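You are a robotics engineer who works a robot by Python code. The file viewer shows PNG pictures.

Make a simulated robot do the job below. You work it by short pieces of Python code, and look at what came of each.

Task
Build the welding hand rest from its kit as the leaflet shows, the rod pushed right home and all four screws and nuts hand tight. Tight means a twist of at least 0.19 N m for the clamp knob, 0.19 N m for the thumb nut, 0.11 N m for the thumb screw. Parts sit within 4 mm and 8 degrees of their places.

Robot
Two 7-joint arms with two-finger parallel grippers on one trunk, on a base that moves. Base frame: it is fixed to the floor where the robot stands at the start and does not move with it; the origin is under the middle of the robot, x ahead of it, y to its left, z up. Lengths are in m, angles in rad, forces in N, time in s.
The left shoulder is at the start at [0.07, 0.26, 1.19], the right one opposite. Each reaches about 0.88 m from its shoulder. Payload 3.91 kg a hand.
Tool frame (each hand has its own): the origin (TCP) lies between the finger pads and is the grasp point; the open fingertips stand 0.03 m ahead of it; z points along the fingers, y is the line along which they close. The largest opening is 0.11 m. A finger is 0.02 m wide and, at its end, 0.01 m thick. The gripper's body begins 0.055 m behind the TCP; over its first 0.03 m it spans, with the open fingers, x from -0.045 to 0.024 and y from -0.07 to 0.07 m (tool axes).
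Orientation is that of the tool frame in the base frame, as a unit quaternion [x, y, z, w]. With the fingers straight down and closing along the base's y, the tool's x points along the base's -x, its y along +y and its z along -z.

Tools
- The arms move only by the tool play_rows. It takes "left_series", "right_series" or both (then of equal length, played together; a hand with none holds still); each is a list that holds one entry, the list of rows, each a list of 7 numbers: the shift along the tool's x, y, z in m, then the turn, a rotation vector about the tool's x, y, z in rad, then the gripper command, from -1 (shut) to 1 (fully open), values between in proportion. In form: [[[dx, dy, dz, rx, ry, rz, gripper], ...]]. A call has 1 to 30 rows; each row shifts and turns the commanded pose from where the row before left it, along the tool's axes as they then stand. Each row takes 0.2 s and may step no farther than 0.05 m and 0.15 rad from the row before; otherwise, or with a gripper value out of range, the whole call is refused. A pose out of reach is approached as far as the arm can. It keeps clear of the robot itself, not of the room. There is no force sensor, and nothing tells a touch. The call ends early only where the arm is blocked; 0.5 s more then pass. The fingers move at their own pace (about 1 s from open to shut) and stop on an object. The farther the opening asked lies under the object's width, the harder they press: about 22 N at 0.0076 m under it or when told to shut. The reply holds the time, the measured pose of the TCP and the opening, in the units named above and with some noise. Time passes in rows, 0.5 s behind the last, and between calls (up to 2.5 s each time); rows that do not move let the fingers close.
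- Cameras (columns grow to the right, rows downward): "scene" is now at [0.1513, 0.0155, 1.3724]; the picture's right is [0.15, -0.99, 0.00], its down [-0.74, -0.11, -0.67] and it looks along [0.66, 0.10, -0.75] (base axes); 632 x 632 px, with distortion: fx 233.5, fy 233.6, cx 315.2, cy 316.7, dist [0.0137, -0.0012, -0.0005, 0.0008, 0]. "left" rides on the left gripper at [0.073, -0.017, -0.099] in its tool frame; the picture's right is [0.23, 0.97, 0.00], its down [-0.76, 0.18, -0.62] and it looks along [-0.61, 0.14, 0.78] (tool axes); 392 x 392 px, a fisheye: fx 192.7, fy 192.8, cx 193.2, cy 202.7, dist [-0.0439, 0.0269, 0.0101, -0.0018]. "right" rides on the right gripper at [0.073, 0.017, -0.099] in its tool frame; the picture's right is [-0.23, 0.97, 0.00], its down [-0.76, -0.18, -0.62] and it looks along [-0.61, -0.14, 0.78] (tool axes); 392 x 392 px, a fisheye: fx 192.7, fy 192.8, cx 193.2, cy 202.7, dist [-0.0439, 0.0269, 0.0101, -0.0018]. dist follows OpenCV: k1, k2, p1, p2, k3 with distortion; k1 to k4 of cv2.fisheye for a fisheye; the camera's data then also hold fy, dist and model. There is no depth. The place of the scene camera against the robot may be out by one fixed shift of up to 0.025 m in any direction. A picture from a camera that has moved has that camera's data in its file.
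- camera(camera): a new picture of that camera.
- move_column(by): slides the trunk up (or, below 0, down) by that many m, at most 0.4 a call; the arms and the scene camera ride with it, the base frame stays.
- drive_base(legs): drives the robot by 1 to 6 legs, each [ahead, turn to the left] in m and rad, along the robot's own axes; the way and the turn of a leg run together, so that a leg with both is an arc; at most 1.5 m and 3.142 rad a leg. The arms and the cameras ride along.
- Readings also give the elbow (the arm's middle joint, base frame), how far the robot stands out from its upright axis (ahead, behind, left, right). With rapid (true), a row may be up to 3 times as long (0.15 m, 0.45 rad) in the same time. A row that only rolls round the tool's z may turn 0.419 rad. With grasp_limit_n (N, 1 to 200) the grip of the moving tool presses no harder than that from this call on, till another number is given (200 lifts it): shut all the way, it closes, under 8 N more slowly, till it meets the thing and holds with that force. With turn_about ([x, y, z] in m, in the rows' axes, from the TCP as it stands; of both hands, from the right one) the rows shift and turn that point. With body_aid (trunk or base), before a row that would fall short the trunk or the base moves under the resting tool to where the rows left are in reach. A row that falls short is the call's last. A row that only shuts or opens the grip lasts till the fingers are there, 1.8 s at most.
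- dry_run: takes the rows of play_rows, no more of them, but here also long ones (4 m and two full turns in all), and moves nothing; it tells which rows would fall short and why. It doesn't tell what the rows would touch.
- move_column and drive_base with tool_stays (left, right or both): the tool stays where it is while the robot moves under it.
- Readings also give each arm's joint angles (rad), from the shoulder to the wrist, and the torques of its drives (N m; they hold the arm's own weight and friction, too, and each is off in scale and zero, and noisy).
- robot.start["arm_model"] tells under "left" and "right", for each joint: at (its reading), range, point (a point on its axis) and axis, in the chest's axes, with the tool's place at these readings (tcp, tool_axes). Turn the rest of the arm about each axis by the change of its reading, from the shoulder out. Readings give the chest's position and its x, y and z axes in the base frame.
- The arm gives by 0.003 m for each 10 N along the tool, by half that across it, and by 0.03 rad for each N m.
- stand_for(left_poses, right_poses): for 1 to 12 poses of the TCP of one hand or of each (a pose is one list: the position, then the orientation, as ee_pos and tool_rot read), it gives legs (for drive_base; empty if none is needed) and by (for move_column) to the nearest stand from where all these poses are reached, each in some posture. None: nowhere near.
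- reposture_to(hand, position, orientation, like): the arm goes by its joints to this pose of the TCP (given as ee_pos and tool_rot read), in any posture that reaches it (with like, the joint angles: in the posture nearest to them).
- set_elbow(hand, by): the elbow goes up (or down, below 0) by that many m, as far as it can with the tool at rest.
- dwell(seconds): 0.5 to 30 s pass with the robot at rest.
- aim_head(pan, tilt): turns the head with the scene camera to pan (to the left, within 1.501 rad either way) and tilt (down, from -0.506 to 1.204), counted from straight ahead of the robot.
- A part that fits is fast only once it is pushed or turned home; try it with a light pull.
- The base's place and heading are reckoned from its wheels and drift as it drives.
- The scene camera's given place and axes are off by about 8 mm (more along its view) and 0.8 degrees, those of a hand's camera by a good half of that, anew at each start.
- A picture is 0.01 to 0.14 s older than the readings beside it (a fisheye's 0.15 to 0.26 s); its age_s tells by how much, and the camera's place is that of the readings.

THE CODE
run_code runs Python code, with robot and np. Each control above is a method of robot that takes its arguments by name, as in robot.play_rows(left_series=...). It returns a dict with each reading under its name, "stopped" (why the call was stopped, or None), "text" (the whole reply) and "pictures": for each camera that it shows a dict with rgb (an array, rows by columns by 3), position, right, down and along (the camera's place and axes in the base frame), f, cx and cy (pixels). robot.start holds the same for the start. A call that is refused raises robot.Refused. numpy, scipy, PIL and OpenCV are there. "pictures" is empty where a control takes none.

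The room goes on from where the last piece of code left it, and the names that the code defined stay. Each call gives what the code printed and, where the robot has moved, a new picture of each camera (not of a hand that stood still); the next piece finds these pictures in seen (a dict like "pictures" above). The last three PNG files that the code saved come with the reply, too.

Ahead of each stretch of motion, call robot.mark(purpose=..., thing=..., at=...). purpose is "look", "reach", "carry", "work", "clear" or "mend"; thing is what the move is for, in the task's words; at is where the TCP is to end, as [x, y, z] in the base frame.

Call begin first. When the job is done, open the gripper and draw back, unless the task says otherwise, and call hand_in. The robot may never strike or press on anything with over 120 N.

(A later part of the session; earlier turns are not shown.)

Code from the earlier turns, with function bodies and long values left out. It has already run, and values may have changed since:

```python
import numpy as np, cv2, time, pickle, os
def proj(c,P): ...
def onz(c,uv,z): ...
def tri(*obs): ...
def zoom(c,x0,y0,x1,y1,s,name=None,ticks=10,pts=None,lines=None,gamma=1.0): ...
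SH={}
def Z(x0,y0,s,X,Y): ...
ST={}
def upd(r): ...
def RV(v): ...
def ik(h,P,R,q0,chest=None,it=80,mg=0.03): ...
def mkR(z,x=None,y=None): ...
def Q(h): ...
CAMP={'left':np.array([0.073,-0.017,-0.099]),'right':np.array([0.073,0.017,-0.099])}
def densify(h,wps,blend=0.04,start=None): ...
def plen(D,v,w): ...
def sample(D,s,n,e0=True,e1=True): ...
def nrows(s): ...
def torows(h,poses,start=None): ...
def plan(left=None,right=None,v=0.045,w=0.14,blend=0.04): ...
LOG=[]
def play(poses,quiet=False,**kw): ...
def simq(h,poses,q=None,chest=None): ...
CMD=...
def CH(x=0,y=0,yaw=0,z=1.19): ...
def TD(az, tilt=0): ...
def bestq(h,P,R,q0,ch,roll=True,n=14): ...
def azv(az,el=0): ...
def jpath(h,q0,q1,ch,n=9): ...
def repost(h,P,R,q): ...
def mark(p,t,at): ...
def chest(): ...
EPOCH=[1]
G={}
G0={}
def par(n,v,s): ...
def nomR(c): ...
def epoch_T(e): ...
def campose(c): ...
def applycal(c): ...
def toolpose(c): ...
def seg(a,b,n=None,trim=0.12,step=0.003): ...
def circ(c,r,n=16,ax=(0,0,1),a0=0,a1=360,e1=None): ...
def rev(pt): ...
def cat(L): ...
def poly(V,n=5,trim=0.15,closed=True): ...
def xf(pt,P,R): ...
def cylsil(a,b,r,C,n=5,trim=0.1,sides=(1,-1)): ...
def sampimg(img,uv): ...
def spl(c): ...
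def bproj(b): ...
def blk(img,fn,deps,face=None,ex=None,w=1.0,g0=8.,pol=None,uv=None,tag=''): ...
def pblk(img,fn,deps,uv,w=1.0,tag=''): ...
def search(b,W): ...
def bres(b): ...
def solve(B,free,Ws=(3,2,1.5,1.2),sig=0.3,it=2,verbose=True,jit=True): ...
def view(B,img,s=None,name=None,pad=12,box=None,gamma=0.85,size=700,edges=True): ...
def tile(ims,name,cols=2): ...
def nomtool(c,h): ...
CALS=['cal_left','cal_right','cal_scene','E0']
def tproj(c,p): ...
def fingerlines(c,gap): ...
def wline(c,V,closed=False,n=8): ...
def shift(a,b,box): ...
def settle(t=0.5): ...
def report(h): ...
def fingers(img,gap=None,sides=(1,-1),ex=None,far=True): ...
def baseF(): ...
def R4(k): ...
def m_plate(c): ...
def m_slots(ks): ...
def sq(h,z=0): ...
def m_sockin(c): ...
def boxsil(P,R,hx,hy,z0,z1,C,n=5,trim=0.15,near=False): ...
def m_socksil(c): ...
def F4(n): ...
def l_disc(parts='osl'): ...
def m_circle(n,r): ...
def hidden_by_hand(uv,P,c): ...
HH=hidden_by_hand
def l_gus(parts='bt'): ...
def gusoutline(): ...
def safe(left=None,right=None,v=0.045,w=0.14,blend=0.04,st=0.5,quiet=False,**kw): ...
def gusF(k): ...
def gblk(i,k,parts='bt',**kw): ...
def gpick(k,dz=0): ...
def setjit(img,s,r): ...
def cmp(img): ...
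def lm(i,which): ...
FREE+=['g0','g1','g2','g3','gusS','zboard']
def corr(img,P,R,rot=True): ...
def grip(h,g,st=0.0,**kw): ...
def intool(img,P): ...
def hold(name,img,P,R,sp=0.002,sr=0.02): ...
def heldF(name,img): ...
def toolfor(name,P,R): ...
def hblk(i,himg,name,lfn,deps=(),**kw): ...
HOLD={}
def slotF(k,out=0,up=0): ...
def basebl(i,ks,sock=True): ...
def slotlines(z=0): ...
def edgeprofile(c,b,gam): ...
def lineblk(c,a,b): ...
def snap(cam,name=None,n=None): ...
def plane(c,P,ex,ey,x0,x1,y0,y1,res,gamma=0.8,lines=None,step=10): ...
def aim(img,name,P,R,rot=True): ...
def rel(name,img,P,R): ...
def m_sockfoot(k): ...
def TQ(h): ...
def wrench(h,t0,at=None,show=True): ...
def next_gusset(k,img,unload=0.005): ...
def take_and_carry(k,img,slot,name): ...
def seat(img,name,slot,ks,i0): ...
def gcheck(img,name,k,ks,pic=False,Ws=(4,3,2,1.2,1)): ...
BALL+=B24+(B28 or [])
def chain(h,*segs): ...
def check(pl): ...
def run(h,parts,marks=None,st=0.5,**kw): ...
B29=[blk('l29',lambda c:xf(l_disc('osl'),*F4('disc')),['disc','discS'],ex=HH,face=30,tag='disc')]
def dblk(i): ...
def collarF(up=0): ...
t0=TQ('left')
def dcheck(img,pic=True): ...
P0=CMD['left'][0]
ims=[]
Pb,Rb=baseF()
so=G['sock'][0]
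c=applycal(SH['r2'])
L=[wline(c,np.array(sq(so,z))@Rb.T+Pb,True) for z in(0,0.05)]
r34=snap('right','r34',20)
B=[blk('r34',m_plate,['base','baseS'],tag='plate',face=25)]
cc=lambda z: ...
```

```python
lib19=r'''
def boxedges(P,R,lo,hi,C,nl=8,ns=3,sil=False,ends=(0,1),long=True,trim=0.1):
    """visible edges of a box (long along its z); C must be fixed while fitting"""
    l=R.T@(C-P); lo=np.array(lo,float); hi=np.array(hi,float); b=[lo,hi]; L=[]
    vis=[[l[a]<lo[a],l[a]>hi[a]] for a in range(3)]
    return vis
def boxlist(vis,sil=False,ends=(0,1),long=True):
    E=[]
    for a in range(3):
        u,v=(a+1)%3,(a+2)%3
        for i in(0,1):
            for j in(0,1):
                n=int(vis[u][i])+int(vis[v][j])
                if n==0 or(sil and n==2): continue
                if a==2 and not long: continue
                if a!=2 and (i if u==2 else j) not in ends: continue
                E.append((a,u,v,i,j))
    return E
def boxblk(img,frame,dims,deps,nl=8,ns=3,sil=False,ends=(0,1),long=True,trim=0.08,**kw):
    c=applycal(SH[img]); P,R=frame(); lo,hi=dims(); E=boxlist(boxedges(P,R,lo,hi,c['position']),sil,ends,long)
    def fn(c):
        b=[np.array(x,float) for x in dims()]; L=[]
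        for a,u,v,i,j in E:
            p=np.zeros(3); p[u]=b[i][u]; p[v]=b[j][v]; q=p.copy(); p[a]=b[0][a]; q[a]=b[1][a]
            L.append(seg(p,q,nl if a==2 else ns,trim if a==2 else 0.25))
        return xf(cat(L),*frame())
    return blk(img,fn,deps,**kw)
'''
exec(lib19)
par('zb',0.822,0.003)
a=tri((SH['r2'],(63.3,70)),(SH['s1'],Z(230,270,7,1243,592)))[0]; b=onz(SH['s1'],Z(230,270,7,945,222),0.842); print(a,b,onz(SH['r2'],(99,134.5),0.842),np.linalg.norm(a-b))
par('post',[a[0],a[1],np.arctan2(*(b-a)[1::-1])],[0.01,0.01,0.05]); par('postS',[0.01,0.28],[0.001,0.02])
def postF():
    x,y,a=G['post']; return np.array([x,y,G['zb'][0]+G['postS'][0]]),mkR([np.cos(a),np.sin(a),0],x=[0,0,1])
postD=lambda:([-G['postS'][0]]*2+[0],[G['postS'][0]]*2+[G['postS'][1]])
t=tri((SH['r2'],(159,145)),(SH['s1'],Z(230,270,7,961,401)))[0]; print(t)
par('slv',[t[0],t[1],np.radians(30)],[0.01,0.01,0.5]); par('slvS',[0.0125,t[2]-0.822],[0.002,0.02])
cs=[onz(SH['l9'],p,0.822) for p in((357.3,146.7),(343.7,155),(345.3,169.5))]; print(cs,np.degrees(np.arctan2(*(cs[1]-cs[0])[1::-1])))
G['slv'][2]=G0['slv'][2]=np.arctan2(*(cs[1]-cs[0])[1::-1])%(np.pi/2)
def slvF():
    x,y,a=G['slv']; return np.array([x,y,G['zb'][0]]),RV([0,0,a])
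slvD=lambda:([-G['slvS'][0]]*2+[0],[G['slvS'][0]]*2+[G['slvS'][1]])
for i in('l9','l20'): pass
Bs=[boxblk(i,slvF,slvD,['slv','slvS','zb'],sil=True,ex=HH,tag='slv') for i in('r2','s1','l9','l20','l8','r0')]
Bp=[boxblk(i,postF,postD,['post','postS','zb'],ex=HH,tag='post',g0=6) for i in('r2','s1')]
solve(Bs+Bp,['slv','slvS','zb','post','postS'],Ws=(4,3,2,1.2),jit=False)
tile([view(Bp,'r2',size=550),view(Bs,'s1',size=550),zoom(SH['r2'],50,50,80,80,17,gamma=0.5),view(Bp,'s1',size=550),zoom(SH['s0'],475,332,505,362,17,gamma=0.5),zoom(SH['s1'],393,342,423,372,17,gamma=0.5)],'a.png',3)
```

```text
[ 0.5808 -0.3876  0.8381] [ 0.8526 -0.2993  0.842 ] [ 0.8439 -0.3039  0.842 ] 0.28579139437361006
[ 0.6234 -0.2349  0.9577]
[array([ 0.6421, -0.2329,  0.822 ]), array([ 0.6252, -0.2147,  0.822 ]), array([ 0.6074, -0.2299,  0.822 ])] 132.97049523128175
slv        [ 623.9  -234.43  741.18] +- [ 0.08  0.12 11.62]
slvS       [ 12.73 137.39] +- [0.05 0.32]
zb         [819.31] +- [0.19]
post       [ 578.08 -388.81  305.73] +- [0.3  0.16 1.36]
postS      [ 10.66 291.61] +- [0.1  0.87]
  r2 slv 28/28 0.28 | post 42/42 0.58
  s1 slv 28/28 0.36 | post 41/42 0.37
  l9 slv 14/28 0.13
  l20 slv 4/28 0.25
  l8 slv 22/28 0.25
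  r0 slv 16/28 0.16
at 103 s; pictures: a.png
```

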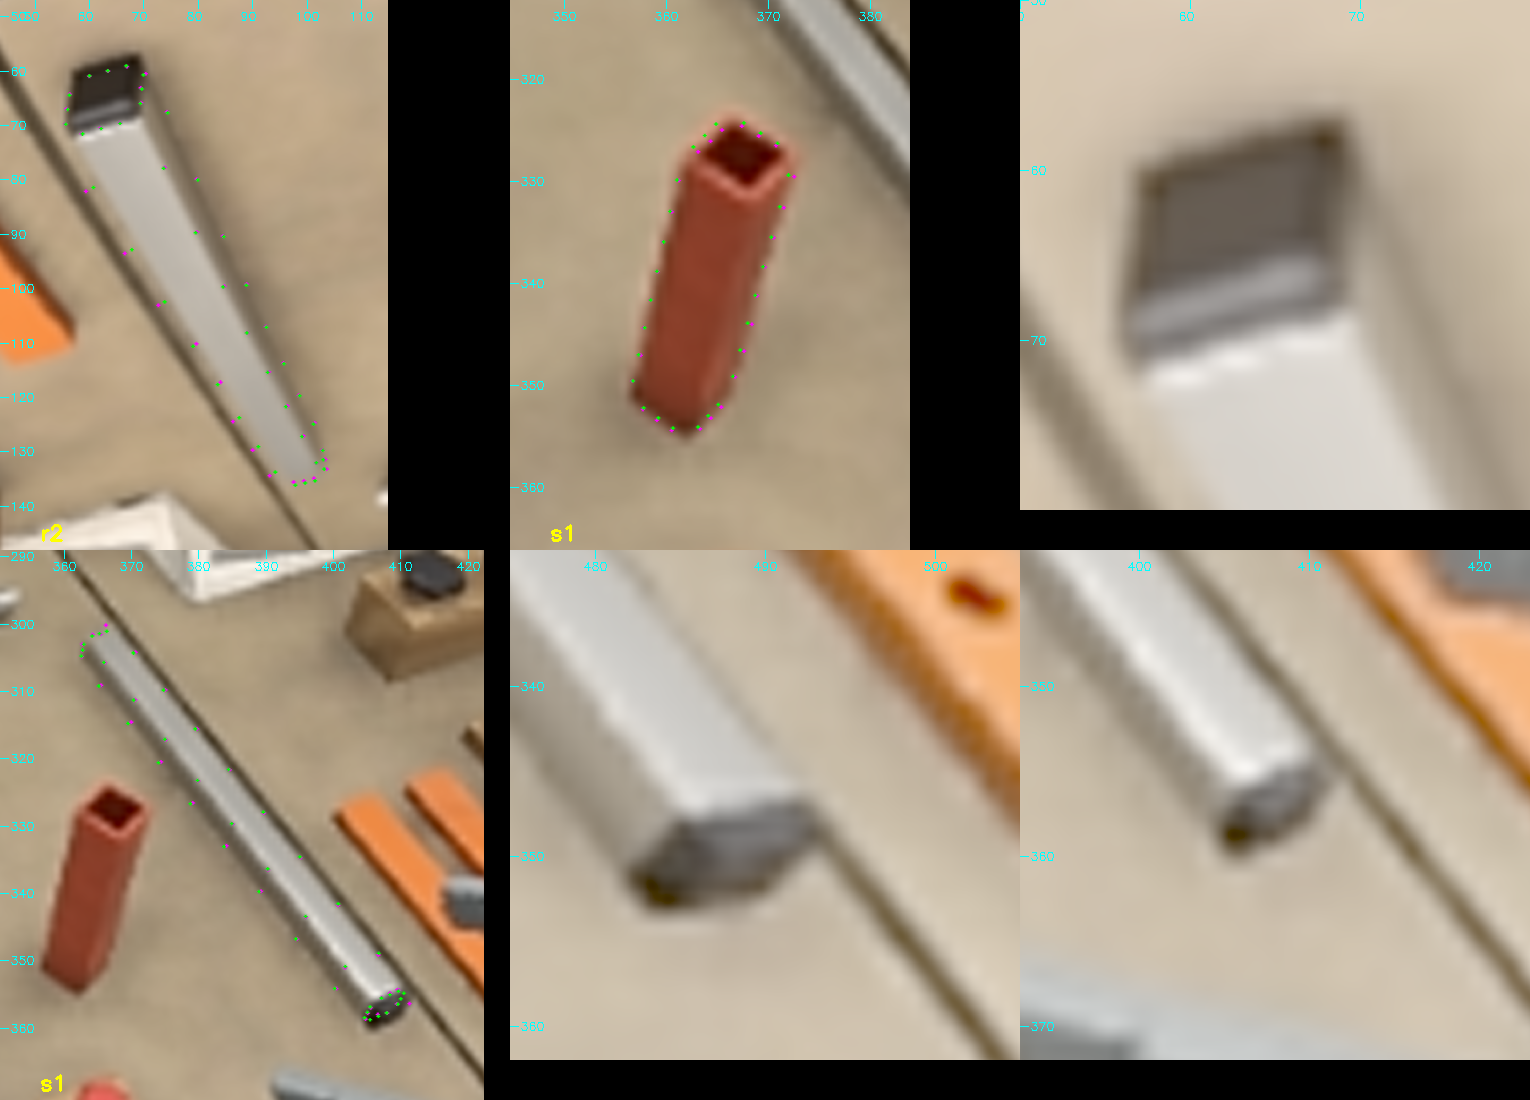

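```python
azA=np.degrees(G['base'][3]); Pb,Rb=baseF(); azP=np.degrees(G['post'][2])
def TF(az,el,up=False): return mkR(azv(az,el),x=azv(az,el+(90 if up else -90)))
Pp=postF()[0]+azv(azP)*0.13; Pp[2]=0.853
tasks=[('post pick',Pp,TD(azP+180),[0.6,0.1,0,1.0,0,-1.5,0]),('post lift',Pp+[-0.03,0,0.12],TF(azP,-60),[0.5,0.1,0,1.2,0,-1.3,0]),
('post hover',Pb+[-0.023,0,0.22],TF(azA,0),[0,0,-0.6,1.7,0.6,0,0]),('post in',Pb+[-0.023,0,0.125],TF(azA,0),[0,0,-0.6,1.7,0.6,0,0]),
('slv pick',[0.617,-0.241,0.90],TF(42.5,-25),[0.3,0.1,0,1.3,0,-0.6,0]),('slv top',Pb+[-0.01,0,0.385],TF(azA,-25),[0.4,0,-0.6,2.0,0.6,-1,0]),('slv in',Pb+[-0.01,0,0.135],TF(azA,-25),[0.2,0,-0.6,1.5,0.6,-0.5,0])]
def obs(C,T,h='left',up=True,off=8):
    d=np.array(T)-C; az=np.degrees(np.arctan2(d[1],d[0])); el=np.degrees(np.arcsin(d[2]/np.linalg.norm(d)))
    R_=TF(az,el+(off if up else -off),up); return C-R_@CAMP[h],R_
for hd,zc in((15,1.38),(22,1.38),(28,1.38),(22,1.33)):
    ch=CH(0,0,hd,zc); print('heading',hd,zc)
    print('  ',' | '.join('%s %.2f'%(n,bestq('right',P_,R_,np.array(q0),ch)[1]) for n,P_,R_,q0 in tasks))
    o=[]
    for azc,rr,zc_,zt in((115,0.2,1.0,0.89),(115,0.2,1.21,1.11),(130,0.21,1.0,0.89),(130,0.21,1.21,1.11)):
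        C=Pb*[1,1,0]+azv(azc)*rr+[0,0,zc_]; P_,R_=obs(C,[Pb[0],Pb[1],zt]); q,m=bestq('left',P_,R_,np.array([1.2,0.5,-1.6,1.5,-0.5,0.3,0]),ch); o.append('%.2f %s'%(m,np.round(q,1)))
    print('  obs',o)
print(P_,R_)
```

```text
heading 15 1.38
   post pick 0.61 | post lift 0.42 | post hover 0.36 | post in 0.37 | slv pick 1.04 | slv top -0.05 | slv in 0.32
  obs ['0.75 [ 0.9  0.3 -1.8  1.3  0.1  0.2 -2.3]', '0.66 [ 0.7  0.4 -0.9  1.8 -0.8 -0.2 -2.2]', '0.71 [ 0.8  0.4 -1.8  1.5  0.3 -0.1 -2.3]', '0.43 [ 1.3  0.4 -2.1  2.1  0.4 -0.6 -2. ]']
heading 22 1.38
   post pick 0.64 | post lift 0.36 | post hover 0.37 | post in 0.39 | slv pick 0.93 | slv top -0.05 | slv in 0.32
  obs ['0.61 [ 0.8  0.2 -1.7  1.2 -0.2  0.3 -2.4]', '0.76 [ 1.1  0.4 -1.5  1.8 -0.4 -0.  -2.1]', '0.66 [ 0.7  0.3 -1.8  1.4  0.2 -0.1 -2.3]', '0.53 [ 1.3  0.3 -2.   2.   0.3 -0.5 -1.9]']
heading 28 1.38
   post pick 0.59 | post lift 0.32 | post hover 0.37 | post in 0.39 | slv pick 0.81 | slv top -0.05 | slv in 0.33
  obs ['0.47 [ 0.8  0.1 -1.6  1.  -0.3  0.4 -2.4]', '0.63 [ 1.2  0.2 -1.6  1.6 -0.3  0.1 -2. ]', '0.57 [ 0.7  0.2 -1.6  1.3 -0.   0.  -2.4]', '0.61 [ 1.3  0.2 -1.9  1.9  0.1 -0.4 -1.9]']
heading 22 1.33
   post pick 0.43 | post lift 0.22 | post hover 0.35 | post in 0.39 | slv pick 0.83 | slv top -0.08 | slv in 0.25
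  obs ['0.67 [ 0.9  0.3 -1.6  1.4 -0.2  0.2 -2.3]', '0.70 [ 0.9  0.3 -1.1  1.8 -0.7 -0.1 -2.1]', '0.71 [ 0.8  0.3 -1.8  1.6  0.1 -0.2 -2.3]', '0.44 [ 1.5  0.3 -2.1  2.1  0.3 -0.5 -1.8]']
[0.4523 0.0597 1.1107] [[ 0.1929 -0.766   0.6132]
 [-0.2299 -0.6428 -0.7307]
 [ 0.9539 -0.     -0.3001]]
at 103 s; pictures: none, as the robot has not moved
```

```python
for zc in(1.38,1.425):
    ch=CH(0,0,20,zc)
    for el in(-15,-10,-5,0):
        q,m=bestq('right',Pb+[-0.012,0,0.39],TF(azA,el),np.array([0.4,0,-0.6,2.0,0.6,-1,0]),ch); print(zc,el,round(m,2),np.round(q,2))
    print('pick',bestq('right',Pp,TD(azP+180),np.array(tasks[0][3]),ch))
print('head place, left')
for hd,px in((-14,0),(-25,0),(-25,-0.05)):
  for el in(-30,-20,-10,0):
    ch=CH(px,0,hd,1.425); o=[bestq('left',Pb+[-0.02,0,z],TF(azA,el),np.array([0.4,0,-0.6,2.0,0.6,-1,0]),ch) for z in(0.335,0.235)]; print(hd,px,el,[(round(m,2),np.round(q,1)) for q,m in o])
for p_ in((235,478),(410,447),(220,440)): print(onz(SH['s0'],p_,0.0))
```

```text
1.38 -15 -0.01 [ 0.25 -0.4  -0.51  2.42  1.47 -0.49 -1.36]
1.38 -10 0.03 [ 0.23 -0.37 -0.56  2.42  1.43 -0.45 -1.31]
1.38 -5 0.11 [ 0.18 -0.29 -0.6   2.4   1.33 -0.41 -1.15]
1.38 0 0.15 [ 0.12 -0.25 -0.61  2.36  1.21 -0.35 -1.  ]
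pick (array([ 0.6061,  0.4677,  0.3991,  0.679 , -0.6714, -1.3772,  0.1113]), np.float64(0.6298899777300342))
1.425 -15 0.05 [ 0.17 -0.34 -0.53  2.36  1.41 -0.49 -1.2 ]
1.425 -10 0.13 [ 0.12 -0.26 -0.59  2.33  1.34 -0.44 -1.04]
1.425 -5 0.2 [ 0.09 -0.2  -0.62  2.3   1.26 -0.37 -0.91]
1.425 0 0.25 [ 0.06 -0.14 -0.65  2.27  1.2  -0.29 -0.79]
pick (array([ 0.6449,  0.3769,  0.4521,  0.5352, -0.0056, -1.2686, -0.5312]), np.float64(0.5002733823723694))
head place, left
-14 0 -30 [(np.float64(-0.01), array([ 0.2, -0.4, -0.6,  2.1,  1.5, -0.8, -1.2])), (np.float64(0.22), array([ 0.1, -0.2, -0.7,  1.9,  1.2, -0.7, -0.6]))]
-14 0 -20 [(np.float64(0.13), array([ 0.2, -0.3, -0.7,  2.1,  1.3, -0.7, -0.9])), (np.float64(0.32), array([ 0.1, -0.1, -0.8,  1.9,  1.1, -0.6, -0.4]))]
-14 0 -10 [(np.float64(0.26), array([ 0.1, -0.1, -0.8,  2.1,  1.2, -0.5, -0.6])), (np.float64(0.38), array([ 0.1, -0. , -0.9,  1.8,  1.1, -0.4, -0.2]))]
-14 0 0 [(np.float64(0.35), array([ 0.1, -0. , -0.9,  2. ,  1.1, -0.3, -0.4])), (np.float64(0.41), array([ 0.1,  0. , -0.9,  1.7,  1.1, -0.1, -0.1]))]
-25 0 -30 [(np.float64(-0.01), array([ 0.1, -0.4, -0.4,  2.3,  1.5, -0.7, -1.3])), (np.float64(0.21), array([-0. , -0.2, -0.5,  2.1,  1.2, -0.7, -0.7]))]
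-25 0 -20 [(np.float64(0.12), array([ 0.1, -0.3, -0.5,  2.3,  1.3, -0.6, -1. ])), (np.float64(0.33), array([-0. , -0.1, -0.6,  2. ,  1.1, -0.5, -0.5]))]
-25 0 -10 [(np.float64(0.27), array([ 0. , -0.1, -0.7,  2.2,  1.2, -0.5, -0.7])), (np.float64(0.39), array([-0.1,  0. , -0.7,  1.9,  1.1, -0.3, -0.3]))]
-25 0 0 [(np.float64(0.36), array([-0. , -0. , -0.7,  2.1,  1.1, -0.3, -0.5])), (np.float64(0.43), array([-0.1,  0. , -0.7,  1.8,  1. , -0.1, -0.2]))]
-25 -0.05 -30 [(np.float64(0.0), array([ 0.3, -0.4, -0.3,  2.2,  1.5, -0.8, -1.3])), (np.float64(0.29), array([ 0.1, -0.1, -0.5,  2. ,  1.2, -0.8, -0.6]))]
-25 -0.05 -20 [(np.float64(0.18), array([ 0.2, -0.2, -0.5,  2.2,  1.3, -0.7, -0.9])), (np.float64(0.38), array([ 0.1, -0. , -0.6,  1.9,  1.1, -0.6, -0.4]))]
-25 -0.05 -10 [(np.float64(0.33), array([ 0.1, -0.1, -0.6,  2.1,  1.1, -0.5, -0.6])), (np.float64(0.44), array([ 0. ,  0. , -0.6,  1.8,  1. , -0.4, -0.2]))]
-25 -0.05 0 [(np.float64(0.41), array([ 0.1,  0. , -0.6,  2. ,  1.1, -0.3, -0.4])), (np.float64(0.46), array([ 0. ,  0.1, -0.6,  1.8,  1. , -0.1, -0.1]))]
[0.2732 0.4303 0.    ]
[ 0.5323 -0.4194  0.    ]
[0.4208 0.5717 0.    ]
at 103 s; pictures: none, as the robot has not moved
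```

```python
C=Pb*[1,1,0]+azv(100)*0.255+[0,0,1.0]; RO=TF(-80,-45); PO=C-RO@CAMP['left']; print(PO)
for hd,zc in((-14,1.38),(20,1.38),(20,1.425)): print(bestq('left',PO,RO,np.array([1.0,0.5,-1.6,1.5,-0.5,0.3,0.8]),CH(0,0,hd,zc)))
P0,R0,_=CMD['left']
parts=chain('left',('raw',[(P0+[0,0,0.005],R0,0.075),(P0+[0,0,0.007],R0,0.092),(P0+[0,0,0.007],R0,0.092),(P0+[0,0,0.008],R0,0.092)]),([(P0+[0,0,0.06],R0,0.095,0.025),(PO,RO,0.11)],{}))
parts[0][0]=(parts[0][0][0],R0,0.0)
run('left',parts,{0:('clear','collar',PO)},st=0)
mark('reach','post',Pp)
r=upd(robot.drive_base(legs=[[0.0,float(np.radians(33.5))]],tool_stays='both')); print(r['stopped'])
r=upd(robot.move_column(by=0.04,tool_stays='both')); print(r['stopped']); settle(); print(ST['text']); report('left'); report('right')
```

```text
[0.5473 0.0996 0.9816]
(array([ 0.7603,  0.9304, -1.1111,  1.7913, -0.7419, -0.0689,  0.9322]), np.float64(0.7219970358761096))
(array([ 1.231 ,  0.0812, -1.686 ,  1.086 , -0.7127,  0.3133,  0.8409]), np.float64(0.4826671818898787))
(array([ 1.1873,  0.0303, -1.7904,  0.9568, -0.612 ,  0.3859,  0.8161]), np.float64(0.431758641859244))
left P [0.5482 0.0998 0.9824] err mm [0.9 0.2 0.8] (read [0.5 0.9 1.6] ) rot err deg [ 0.06 -0.02  0.35] gap 0.1078 
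   q [ 1.07  0.96 -1.6   1.81 -0.48 -0.02  1.04] tq [18.85  4.13 11.45  3.04  0.91  0.31  0.  ]
None
None
clock: 114.0
left_ee_pos: [0.5491, 0.0963, 0.9801]
left_tool_rot: [0.594, 0.707, -0.246, 0.294]
left_finger_gap: 0.1078
left_joint angles: [1.183, 0.04, -1.761, 0.974, -0.634, 0.367, 0.805]
left_joint torques: [27.19, -0.53, 9.94, 1.92, 0.81, 0.41, -0.02]
left_elbow: [0.3155, 0.3707, 1.2715]
right_ee_pos: [0.449, -0.3028, 1.0504]
right_tool_rot: [-0.302, 0.835, 0.157, 0.433]
right_finger_gap: 0.1099
right_joint angles: [-0.998, 0.916, 0.417, 2.236, -0.29, -0.195, 0.876]
right_joint torques: [-1.4, 8.59, 6.16, 4.64, 1.43, 0.68, 0.02]
right_elbow: [0.0946, -0.5696, 1.277]
trunk travel left (down, up): [-0.93, 0.01]
robot x, y, heading: [-0.0012, -0.0047, 0.343]
stands out: [0.629, 0.284, 0.323, 0.647]
chest position: [-0.0001, 0.0003, 1.4189]
chest axes: [[0.9422, 0.3351, -0.0001], [-0.3351, 0.9422, 0.0002], [0.0002, -0.0002, 1.0]]
head pan, tilt: [0.15, 0.843]
left P [0.5488 0.0977 0.9805] err mm [ 1.5 -2.  -1.1] (read [ 1.8 -3.3 -1.5] ) rot err deg [-0.06 -0.15 -0.13] gap 0.1078 
   q [ 1.18  0.04 -1.76  0.97 -0.63  0.37  0.8 ] tq [27.19 -0.53  9.94  1.92  0.81  0.41 -0.02]
right P [ 0.4476 -0.3015  1.0487] err mm [-2.4 -1.5 -1.3] (read [-1.  -2.8  0.4] ) rot err deg [ 0.01  0.19 -0.2 ] gap 0.1099 
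   q [-1.    0.92  0.42  2.24 -0.29 -0.2   0.88] tq [-1.4   8.59  6.16  4.64  1.43  0.68  0.02]
at 114 s; pictures: scene, right, left
```

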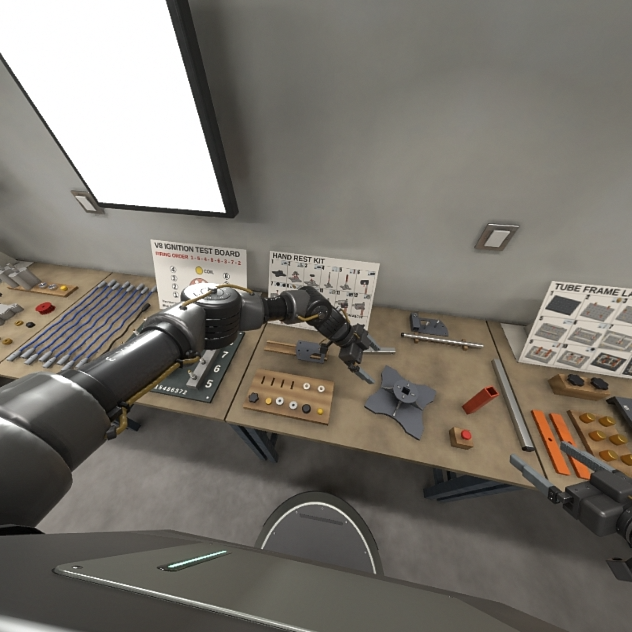

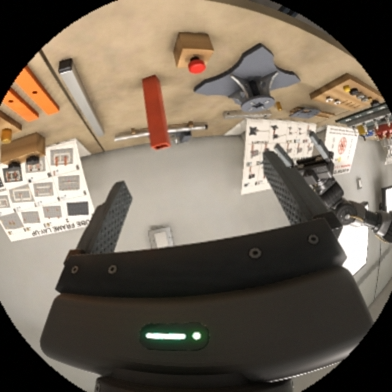

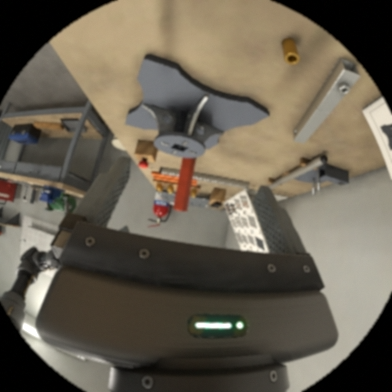

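```python
EPOCH[0]=2; par('E2',np.zeros(6),[0.004,0.004,0.008,3e-4,3e-4,3e-4])
snap('left','l35',30); snap('right','r35',12); snap('scene','s35')
par('col',[0,0,0.055,0],[0.0006,0.0006,0.002,0.01])
def colF():
    P_,R_=baseF(); x=G['col']; return P_+R_@x[:3],R_@RV([0,0,x[3]])
def behind_stand(uv,P,c):
    P_,R_=baseF(); D=P-c['_C']; out=HH(uv,P,c)
    for z,r in((0.055,0.041),(0.04,0.03),(0.025,0.035),(0.012,0.045)):
        t=(P_[2]+z-c['_C'][2])/D[:,2]; out|=(t<1)&(np.linalg.norm((c['_C']+D*t[:,None]-P_)[:,:2],axis=1)<r)
    return out
def standblk(i,hole=True,ex2=None):
    e1=behind_stand if ex2 is None else(lambda uv,P,c:behind_stand(uv,P,c)|ex2(uv,P,c)); e2=HH if ex2 is None else(lambda uv,P,c:HH(uv,P,c)|ex2(uv,P,c))
    return [blk(i,m_plate,['base','baseS'],ex=e1,face=30,tag='plate'),blk(i,lambda c:xf(l_disc('os' if hole else 'o'),*colF()),['base','col','discS'],ex=e2,face=30,tag='collar',g0=6)]
B35=standblk('l35')+standblk('r35')+standblk('s35')+lm('s35',['nutA','nutB','washA','washB'])+[boxblk(i,slvF,slvD,['slv','slvS','zb'],sil=True,ex=HH,tag='slv') for i in('r35','s35')]
solve(B35,['E2'],Ws=(4,3,2),verbose=False)
B35+=[boxblk(i,postF,postD,['post','postS','zb'],ex=HH,tag='post',g0=6) for i in('s35',)]
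BALL+=B29+B35+Bs+Bp; FREE+=['E2','col','slv','slvS','zb','post','postS']
solve(BALL,FREE,Ws=(1.5,1.0),verbose=False)
for n in CALS+['E2','base','col','slv','slvS','zb','post','postS']: print(n,np.round(G[n]*1000,2))
cmp('l35'); cmp('r35')
tile([view(B35,'l35',size=750),view(B35,'s35',size=750,box=(350,300,550,470))],'a.png')
azP=np.degrees(G['post'][2]); Pp=postF()[0]+azv(azP)*0.13; Pp[2]=G['zb'][0]+0.033
parts=chain('right',([([0.58,-0.385,1.02],TF(azP+8,-62),0.07,0.06),(Pp+[0,0,0.06],TD(azP+180),0.06)],{}))
print(simq('right',parts[0])[::3]); check({'right':parts[0]})
```

```text
cal_left [-1.68 -2.14 -6.77  8.37 -1.5  -2.91]
cal_right [-0.16 -0.67  0.66 -1.3   4.79 -0.27]
cal_scene [ 7.85 -5.12 15.46 -7.77 -4.13  9.38]
E0 [ 0.37  0.1   0.2   0.07 -0.09  0.01]
E2 [-0.67 -1.23  2.63  0.04  0.05 -0.1 ]
base [ 553.61  -34.78  830.22 -101.38]
col [ 0.31  0.18 56.19 -0.08]
slv [ 623.28 -234.54  738.5 ]
slvS [ 12.79 137.87]
zb [819.39]
post [ 578.79 -388.95  306.82]
postS [ 10.22 290.77]
l35 vs cmd: seen [ 0.8 -2.1 -1.9] [-0.06 -0.16 -0.02] | cam [ 1.  -3.1 -1.6] [-0.1  -0.09 -0.16] | read [ 1.8 -3.3 -1.5] [-0.07 -0.1  -0.04] | fk [-0.5 -4.  -2.3] [-0.15 -0.04 -0.3 ]
r35 vs cmd: seen [-1.5 -2.3 -1.1] [-0.04  0.18 -0.06] | cam [-1.9 -2.2 -0.4] [-0.01  0.16 -0.2 ] | read [-1.  -2.8  0.4] [-0.08  0.15 -0.21] | fk [-2.3 -2.4 -0.3] [ 0.03  0.14 -0.2 ]
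[[-0.9671  0.9742  0.4122  2.2129 -0.3185 -0.2389  0.9517  0.    ]
 [-0.6947  1.3702  0.174   1.9753 -0.5011 -0.3163  1.4394  0.    ]
 [ 0.4417  1.0278 -0.4462  1.3424 -1.2379 -0.4528  1.4087  0.    ]
 [ 0.9841  0.6386 -0.7284  0.2397 -1.1727 -0.5193  0.8996  0.    ]]
at 114 s; pictures: scene, a.png
```

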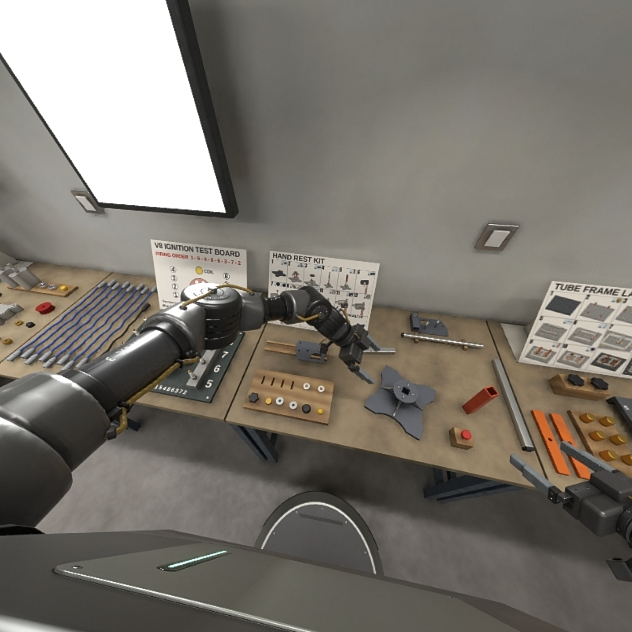

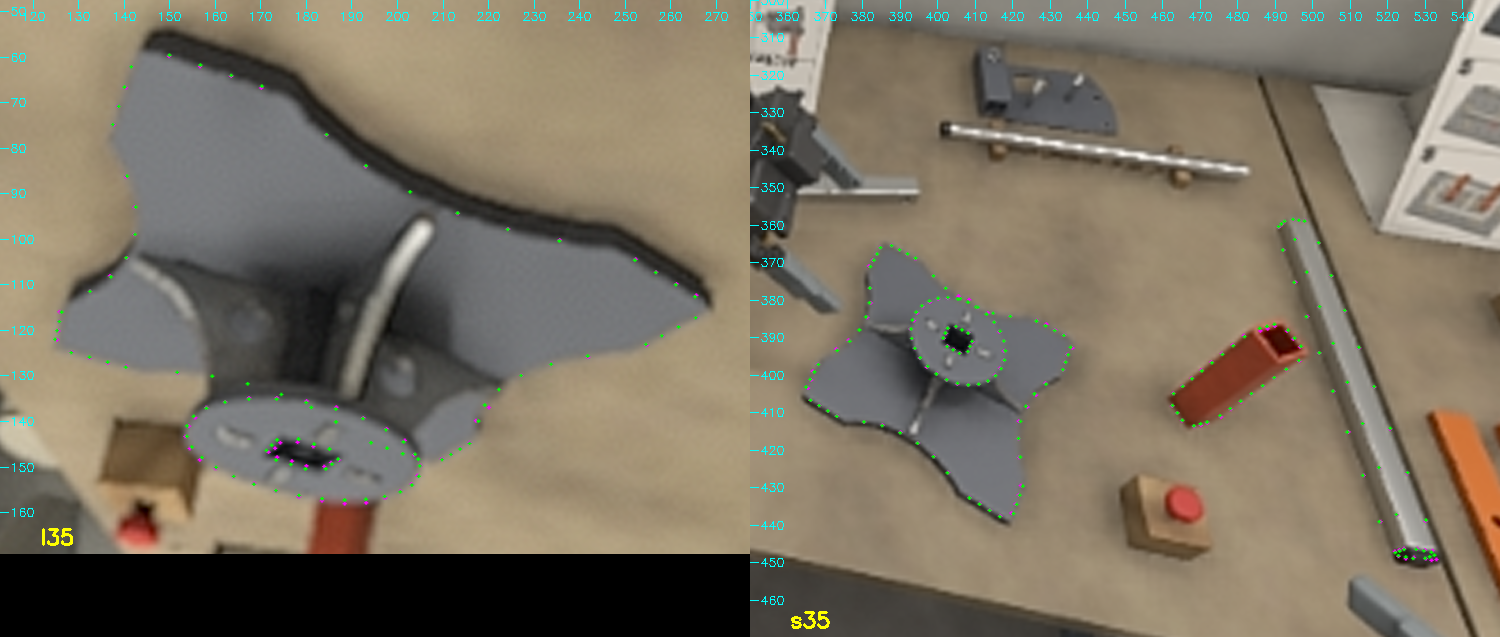

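```python
Ph=Pp+[0,0,0.085]; qR,m=bestq('right',Ph,TD(azP+180),np.array([0.55,0.15,0.1,0.9,0,-1.45,0]),chest()); print(qR,m)
for q1 in(qR,ik('right',Ph,TD(azP+180),np.array([0.55,0.15,0.1,0.9,0,-1.45,0]))[0]):
    print(q1); jpath('right',Q('right'),q1,chest(),7)
```

```text
[ 0.6421  0.4739  0.4773  0.76   -0.9587 -1.5108  0.3351] 0.4962847549706666
[ 0.6421  0.4739  0.4773  0.76   -0.9587 -1.5108  0.3351]
  t 0.00 tcp [ 0.448 -0.302  1.05 ] z [ 0.63  0.52 -0.57] elbow [ 0.1  -0.57  1.28] depth 0.35
  t 0.17 tcp [ 0.534 -0.396  1.013] z [ 0.74  0.2  -0.64] elbow [ 0.12 -0.54  1.22] depth 0.41
  t 0.33 tcp [ 0.59  -0.472  0.983] z [ 0.71 -0.07 -0.7 ] elbow [ 0.16 -0.51  1.17] depth 0.44
  t 0.50 tcp [ 0.623 -0.508  0.95 ] z [ 0.57 -0.22 -0.79] elbow [ 0.22 -0.47  1.14] depth 0.46
  t 0.67 tcp [ 0.648 -0.494  0.921] z [ 0.38 -0.22 -0.9 ] elbow [ 0.28 -0.42  1.12] depth 0.49
  t 0.83 tcp [ 0.675 -0.435  0.912] z [ 0.18 -0.12 -0.98] elbow [ 0.35 -0.37  1.13] depth 0.53
  t 1.00 tcp [ 0.703 -0.35   0.937] z [-0.  0. -1.] elbow [ 0.42 -0.32  1.17] depth 0.58
[ 0.5694  0.3474  0.514   0.9787 -0.2388 -1.6373 -0.338 ]
  t 0.00 tcp [ 0.448 -0.302  1.05 ] z [ 0.63  0.52 -0.57] elbow [ 0.1  -0.57  1.28] depth 0.35
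  t 0.17 tcp [ 0.545 -0.4    1.036] z [ 0.81  0.16 -0.56] elbow [ 0.11 -0.54  1.22] depth 0.42
  t 0.33 tcp [ 0.601 -0.484  1.021] z [ 0.8  -0.17 -0.57] elbow [ 0.15 -0.5   1.16] depth 0.45
  t 0.50 tcp [ 0.63  -0.529  0.99 ] z [ 0.65 -0.37 -0.66] elbow [ 0.2  -0.45  1.12] depth 0.47
  t 0.67 tcp [ 0.651 -0.52   0.951] z [ 0.44 -0.38 -0.81] elbow [ 0.26 -0.4   1.1 ] depth 0.49
  t 0.83 tcp [ 0.675 -0.455  0.926] z [ 0.22 -0.23 -0.95] elbow [ 0.33 -0.34  1.11] depth 0.53
  t 1.00 tcp [ 0.703 -0.35   0.937] z [-0.  0. -1.] elbow [ 0.4  -0.29  1.14] depth 0.58
at 114 s; pictures: none, as the robot has not moved
```

```python
def coarse(h,wps,n=28):
    D=densify(h,wps,0.04); s=plen(D,0.045,0.14); return sample(D,s,min(n,nrows(s)))
w=[([0.58,-0.375,1.02],TF(azP+8,-62),0.07,0.06),(Pp+[0,0,0.06],TD(azP+180),0.06,0),(Pp,None,None,0),(Pp+[0,0,0.05],None,None),([0.60,-0.33,1.13],TF(azP,-20),None),(Pb+[-0.023,-0.06,0.30],TF(azA,0)),(Pb+[-0.023,0,0.22],None,None,0),(Pb+[-0.023,0,0.125],None)]
pl=coarse('right',w); print(robot.dry_run(right_series=[torows('right',pl)])['text']); print(np.round(simq('right',plan(right=w)['right'])[::3],2))
r=robot.dry_run(right_series=[torows('right',pl)]); print(r.keys())
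```

```text
every row is in reach
[[-0.96  0.98  0.41  2.21 -0.32 -0.25  0.96  0.  ]
 [-0.48  1.41 -0.04  1.95 -0.53 -0.33  1.5   0.  ]
 [ 0.58  0.94 -0.53  1.15 -1.29 -0.49  1.36  0.  ]
 [ 0.9   0.55 -0.15  0.08 -0.75 -0.87  0.29  0.  ]
 [ 0.6   1.05 -0.74  1.33 -1.03 -0.4   1.52  0.  ]
 [ 0.16  1.36 -0.63  1.86 -0.38 -0.47  1.59  0.  ]
 [-0.19  1.52 -0.72  2.1   0.57 -0.51  1.26  0.  ]
 [-0.11  0.79 -0.68  2.31  1.1  -0.66  0.14  0.  ]
 [-0.03  0.19 -0.78  2.11  1.29 -0.23 -0.33  0.  ]
 [-0.01  0.06 -0.8   1.59  1.25 -0.02  0.05  0.  ]]
dict_keys(['stopped', 'text', 'every row is in reach', 'pictures'])
at 114 s; pictures: scene
```

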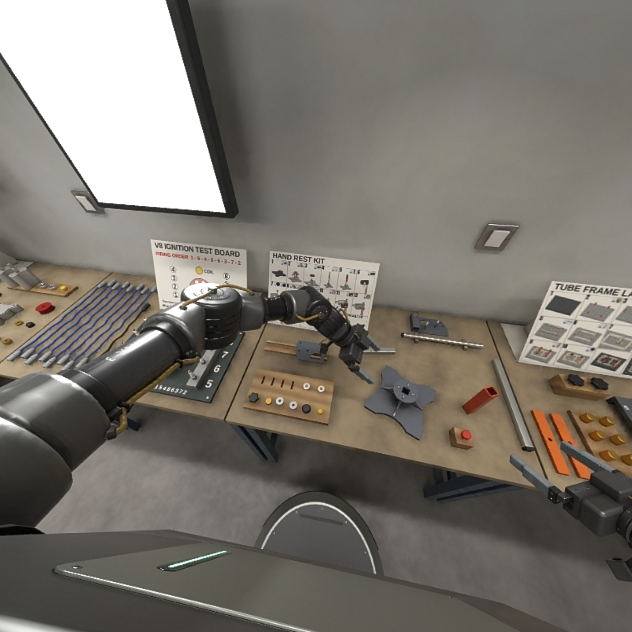

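```python
run('right',parts,{0:('reach','post',Pp)})
snap('right','r36')
B36=[boxblk('r36',postF,postD,['post','postS','zb'],ex=HH,tag='post',g0=6,nl=16),boxblk('r36',slvF,slvD,['slv','slvS','zb'],sil=True,ex=HH,tag='slv')]
solve(B36,[],Ws=(4,3,2,1.2)); cmp('r36'); print(intool('r36',Pp)*1000)
tile([view(B36[:1],'r36',size=800,pad=25)],'a.png',1)
```

```text
right P [ 0.7001 -0.3534  0.9108] err mm [-2.6 -3.7 -1.6] (read [-3.5 -5.3 -1.6] ) rot err deg [-0.23  0.2  -0.17] gap 0.0603 
   q [ 0.94  0.66 -0.64  0.29 -1.18 -0.58  0.9 ] tq [20.89  8.77  2.34  3.13 -0.03  0.05 -0.07]
  r36 post 29/60 0.64 | slv 18/28 0.29
r36 vs cmd: seen [-2.6 -2.7 -1.5] [-0.14  0.11  0.13] | cam [-3.2 -4.1 -1.6] [-0.14  0.14 -0.13] | read [-3.5 -5.3 -1.6] [-0.13  0.1  -0.09] | fk [-3.4 -3.2 -1.8] [-0.06  0.14 -0.13]
[-3.4727  1.9233 58.4987]
at 118 s; pictures: scene, right, a.png
```

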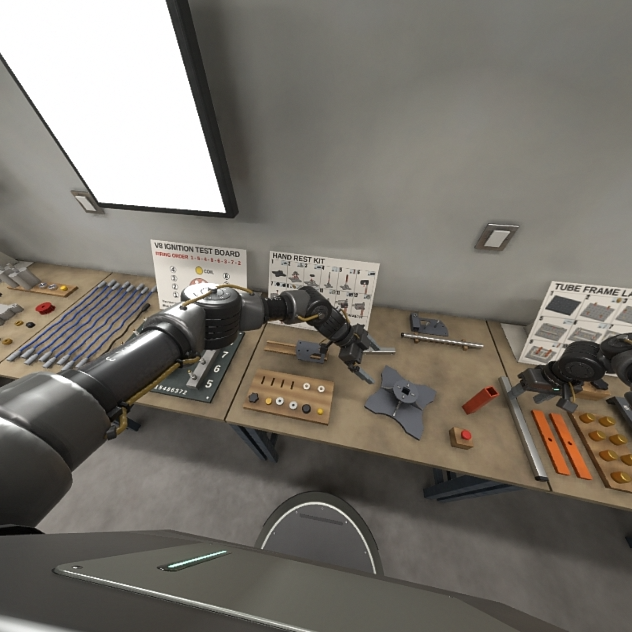

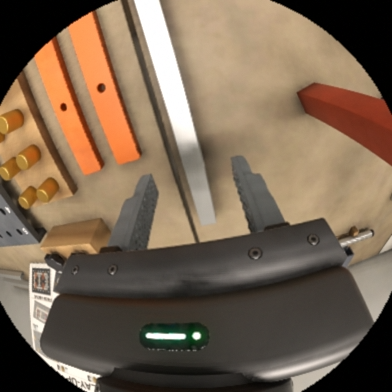

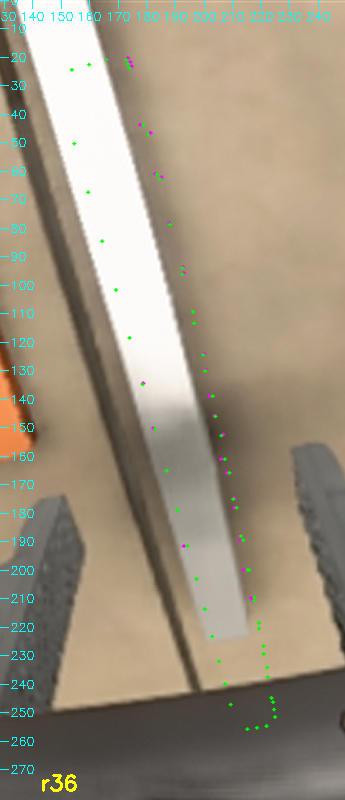

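```python
print(LOG[-1][0]['text']); print(len(parts[0]))
snap('scene','s36'); snap('left','l36')
a=SH['s35']['rgb']; b=SH['s36']['rgb']
tile([zoom(a,440,330,632,510,4),zoom(b,440,330,632,510,4)],'a.png')
for P_,R_,g in parts[0]: print(np.round(P_,3),np.round(R_[:,2],2))
```

```text
clock: 117.3
left_ee_pos: [0.5482, 0.0966, 0.9811]
left_tool_rot: [0.594, 0.707, -0.246, 0.294]
left_finger_gap: 0.1078
left_joint angles: [1.183, 0.042, -1.759, 0.976, -0.634, 0.365, 0.805]
left_joint torques: [26.58, -1.36, 9.7, 1.74, 0.84, 0.5, -0.05]
left_elbow: [0.3109, 0.3733, 1.2714]
right_ee_pos: [0.6992, -0.3548, 0.9109]
right_tool_rot: [-0.152, 0.988, -0.001, -0.001]
right_finger_gap: 0.0603
right_joint angles: [0.944, 0.656, -0.646, 0.293, -1.18, -0.583, 0.895]
right_joint torques: [21.91, 8.44, 2.38, 2.85, 0.14, 0.1, -0.02]
right_elbow: [0.4775, -0.335, 1.259]
right joints allow a turn about the tool's z of: [4.887, -5.061]
trunk travel left (down, up): [-0.93, 0.01]
robot x, y, heading: [-0.0012, -0.0047, 0.343]
stands out: [0.629, 0.284, 0.323, 0.666]
chest position: [0.0001, 0.0009, 1.4192]
chest axes: [[0.9422, 0.3351, -0.0004], [-0.3351, 0.9422, -0.0001], [0.0004, 0.0002, 1.0]]
head pan, tilt: [0.15, 0.843]
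10
[ 0.464 -0.309  1.047] [ 0.62  0.49 -0.61]
[ 0.488 -0.325  1.041] [ 0.59  0.43 -0.68]
[ 0.519 -0.345  1.034] [ 0.54  0.36 -0.76]
[ 0.55  -0.364  1.026] [ 0.49  0.28 -0.83]
[ 0.581 -0.375  1.012] [ 0.41  0.21 -0.89]
[ 0.612 -0.375  0.992] [ 0.32  0.15 -0.94]
[ 0.642 -0.367  0.966] [ 0.22  0.1  -0.97]
[ 0.671 -0.359  0.94 ] [ 0.11  0.05 -0.99]
[ 0.692 -0.353  0.922] [ 0.04  0.02 -1.  ]
[ 0.703 -0.35   0.912] [-0. -0. -1.]
at 118 s; pictures: a.png
```

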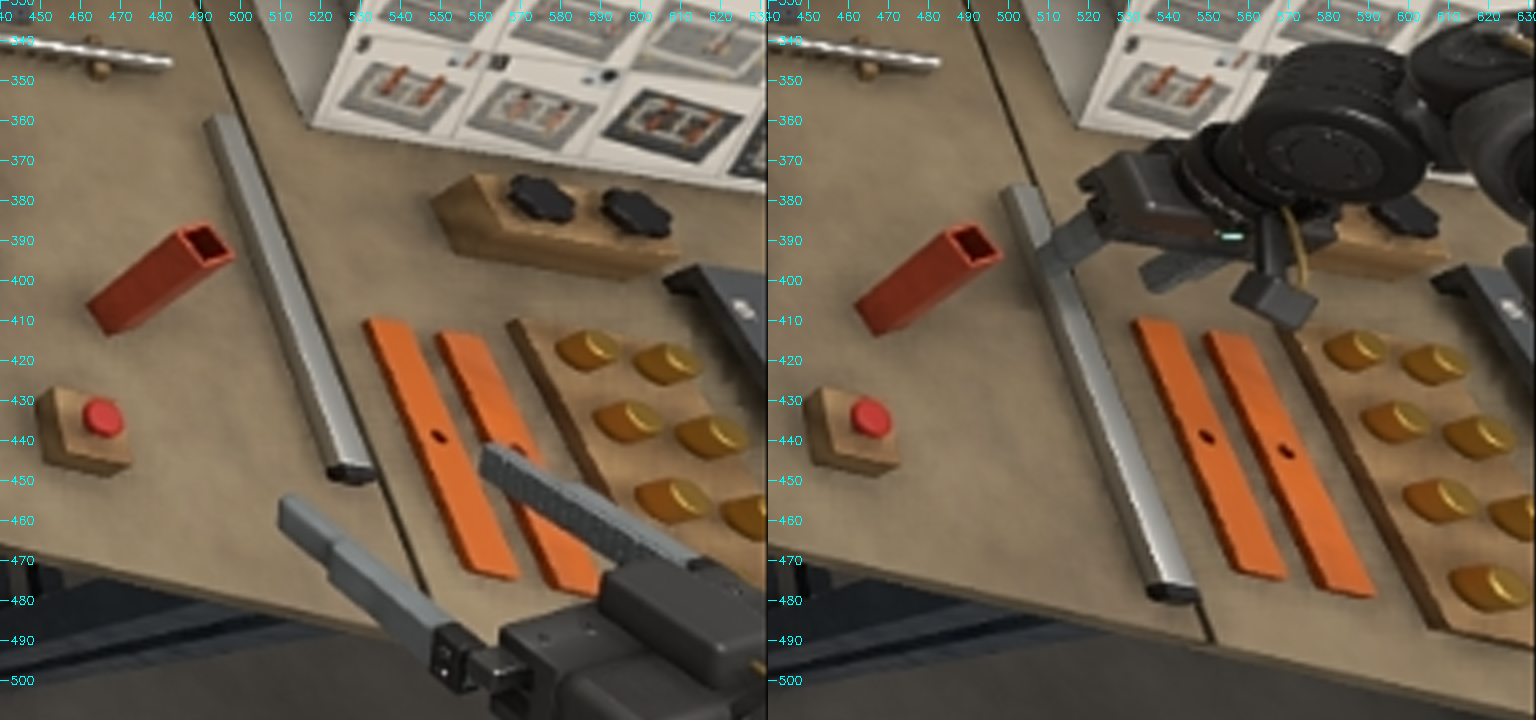

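```python
BALL=[b for b in BALL if b['tag']!='post']
Bs36=standblk('s36')+[boxblk('s36',slvF,slvD,['slv','slvS','zb'],sil=True,tag='slv')]; solve(Bs36,[],Ws=(2,1.2),verbose=False)
a=onz(SH['s36'],(541,476),0.84); b=onz(SH['r36'],(207.5,222.5),0.8398); print(a,b,np.linalg.norm(a-b))
an=np.arctan2(*(b-a)[1::-1]); par('post',[*(b-azv(np.degrees(an))*G['postS'][1])[:2],an],[0.01,0.01,0.05])
B36=[boxblk('r36',postF,postD,['post','postS','zb'],ex=HH,tag='post',g0=6,nl=16),B36[1],boxblk('s36',postF,postD,['post','postS','zb'],tag='post',g0=6,w=0.6)]
solve(B36+Bs36,['post'],Ws=(3,2,1.2)); cmp('r36')
azP=np.degrees(G['post'][2]); Pp=postF()[0]+azv(azP)*0.133; Pp[2]=G['zb'][0]+0.0335; print(Pp,azP)
P_,R_=corr('r36',Pp,TD(azP+180))
parts=chain('right',([(P_+[0,0,0.04],R_,0.05,0.02),(P_+[0,0,0.012],R_,0.045)],dict(v=0.035)),([(P_+[0,0,0.002],R_)],dict(v=0.008)))
run('right',parts,{0:('reach','post',Pp)})
snap('right','r37')
B37=[boxblk('r37',postF,postD,['post','postS','zb'],ex=HH,tag='post',g0=6,nl=24,sil=False),boxblk('r37',slvF,slvD,['slv','slvS','zb'],sil=True,ex=HH,tag='slv')]
solve(B37,[],Ws=(4,3,2,1.2)); cmp('r37'); print(intool('r37',Pp)*1000)
tile([view(B37[:1],'r37',size=900,pad=25)],'a.png',1)
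```

```text
[ 0.5128 -0.4108  0.84  ] [ 0.7891 -0.3268  0.8398] 0.28872917798254927
post       [ 513.35 -413.16  302.16] +- [0.42 0.31 1.44]
  r36 post 47/60 0.55 | slv 18/28 0.29
  s36 post 42/42 0.26 | plate 54/56 0.28 | collar 38/40 0.22 | slv 28/28 0.31
r36 vs cmd: seen [-2.8 -2.8 -1.4] [-0.13  0.11  0.06] | cam [-3.2 -4.1 -1.6] [-0.14  0.14 -0.13] | read [-3.5 -5.3 -1.6] [-0.13  0.1  -0.09] | fk [-3.4 -3.2 -1.8] [-0.06  0.14 -0.13]
[ 0.6403 -0.3736  0.8529] 17.31238162285868
right P [ 0.6391 -0.3761  0.8545] err mm [-4.  -5.4 -1.7] (read [-4.8 -4.7  0.8] ) rot err deg [-0.05 -0.05 -0.34] gap 0.0449 
   q [ 0.64  0.77 -0.6   0.67 -1.17 -0.52  1.09] tq [17.21 13.31  3.7   3.19  0.06  0.14 -0.05]
  r37 post 38/84 0.57 | slv 11/28 0.20
r37 vs cmd: seen [-4.5 -2.2 -1.4] [ 0.02  0.1  -0.23] | cam [-4.8 -4.8 -0.6] [-0.06  0.1  -0.32] | read [-4.8 -4.7  0.8] [-0.03  0.24 -0.35] | fk [-5.7 -4.5 -0.9] [-0.09  0.12 -0.27]
[-1.4353 -1.1001  1.9818]
at 120 s; pictures: scene, right, a.png
```

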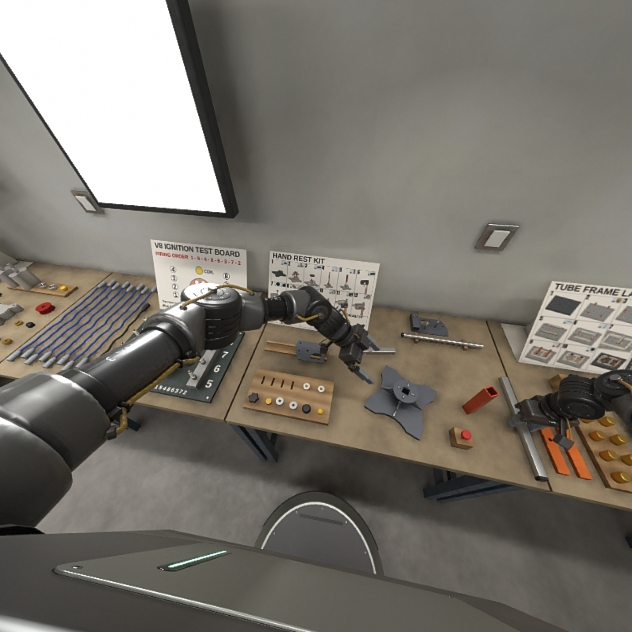

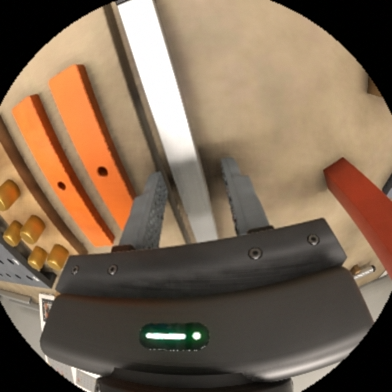

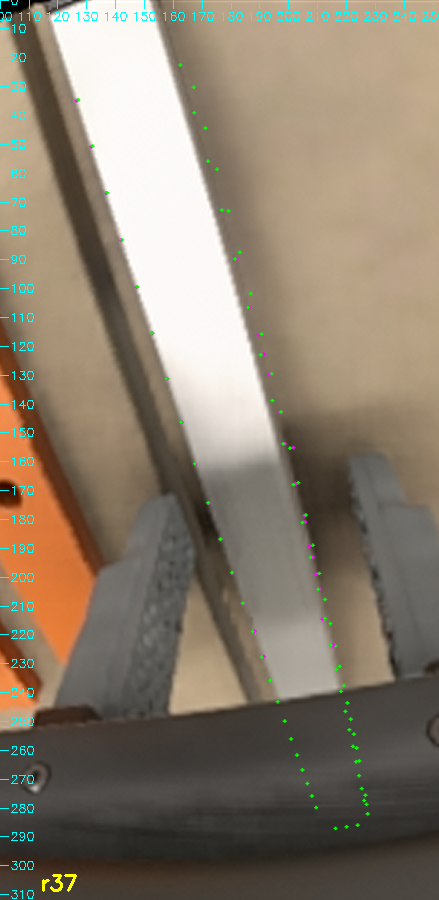

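```python
P0,R0,_=CMD['right']; P_=P0+R0@np.array([-0.001,-0.0017,0.0015])
play({'right':[(P_,R0,0.034)]},True); grip('right',0.0,st=0.5)
snap('right','r38'); snap('scene','s38')
par('hp',[0.133,0,0.0235,0,0,0],[0.004,0.0003,0.002,0.006,0.01,0.006]); HOLD['hp']=mkR([-1,0,0],x=[0,0,-1])
par('postW',[0.0097],0.001)
def l_posttop(c,z0=0.008,z1=0.17):
    w=G['postW'][0]; return cat([seg([w,-w,z0],[w,-w,z1],22,0),seg([w,w,z1],[w,w,z0],22,0)])
B38=[hblk('r38','r38','hp',l_posttop,['postW'],ex=HH,tag='top',g0=10)]
solve(B38,['hp','postW'],Ws=(4,2,1.2),jit=False)
tile([view(B38,'r38',size=900,pad=25),zoom(SH['r38'],105,0,165,40,10)],'a.png',2)
```

```text
right P [ 0.641  -0.3767  0.8534] err mm [-3.6 -4.6 -1.3] (read [-4.7 -4.5 -1. ] ) rot err deg [-0.1   0.08 -0.26] gap 0.02 
   q [ 0.66  0.76 -0.61  0.63 -1.16 -0.52  1.06] tq [18.2  12.2   3.95  2.85  0.05  0.18  0.  ]
hp         [132.95  -0.17  22.52  -0.62  -0.72  -1.72] +- [4.   0.21 1.47 5.95 7.29 1.58]
postW      [9.37] +- [0.13]
  r38 top 36/44 0.32
at 122 s; pictures: scene, right, a.png
```

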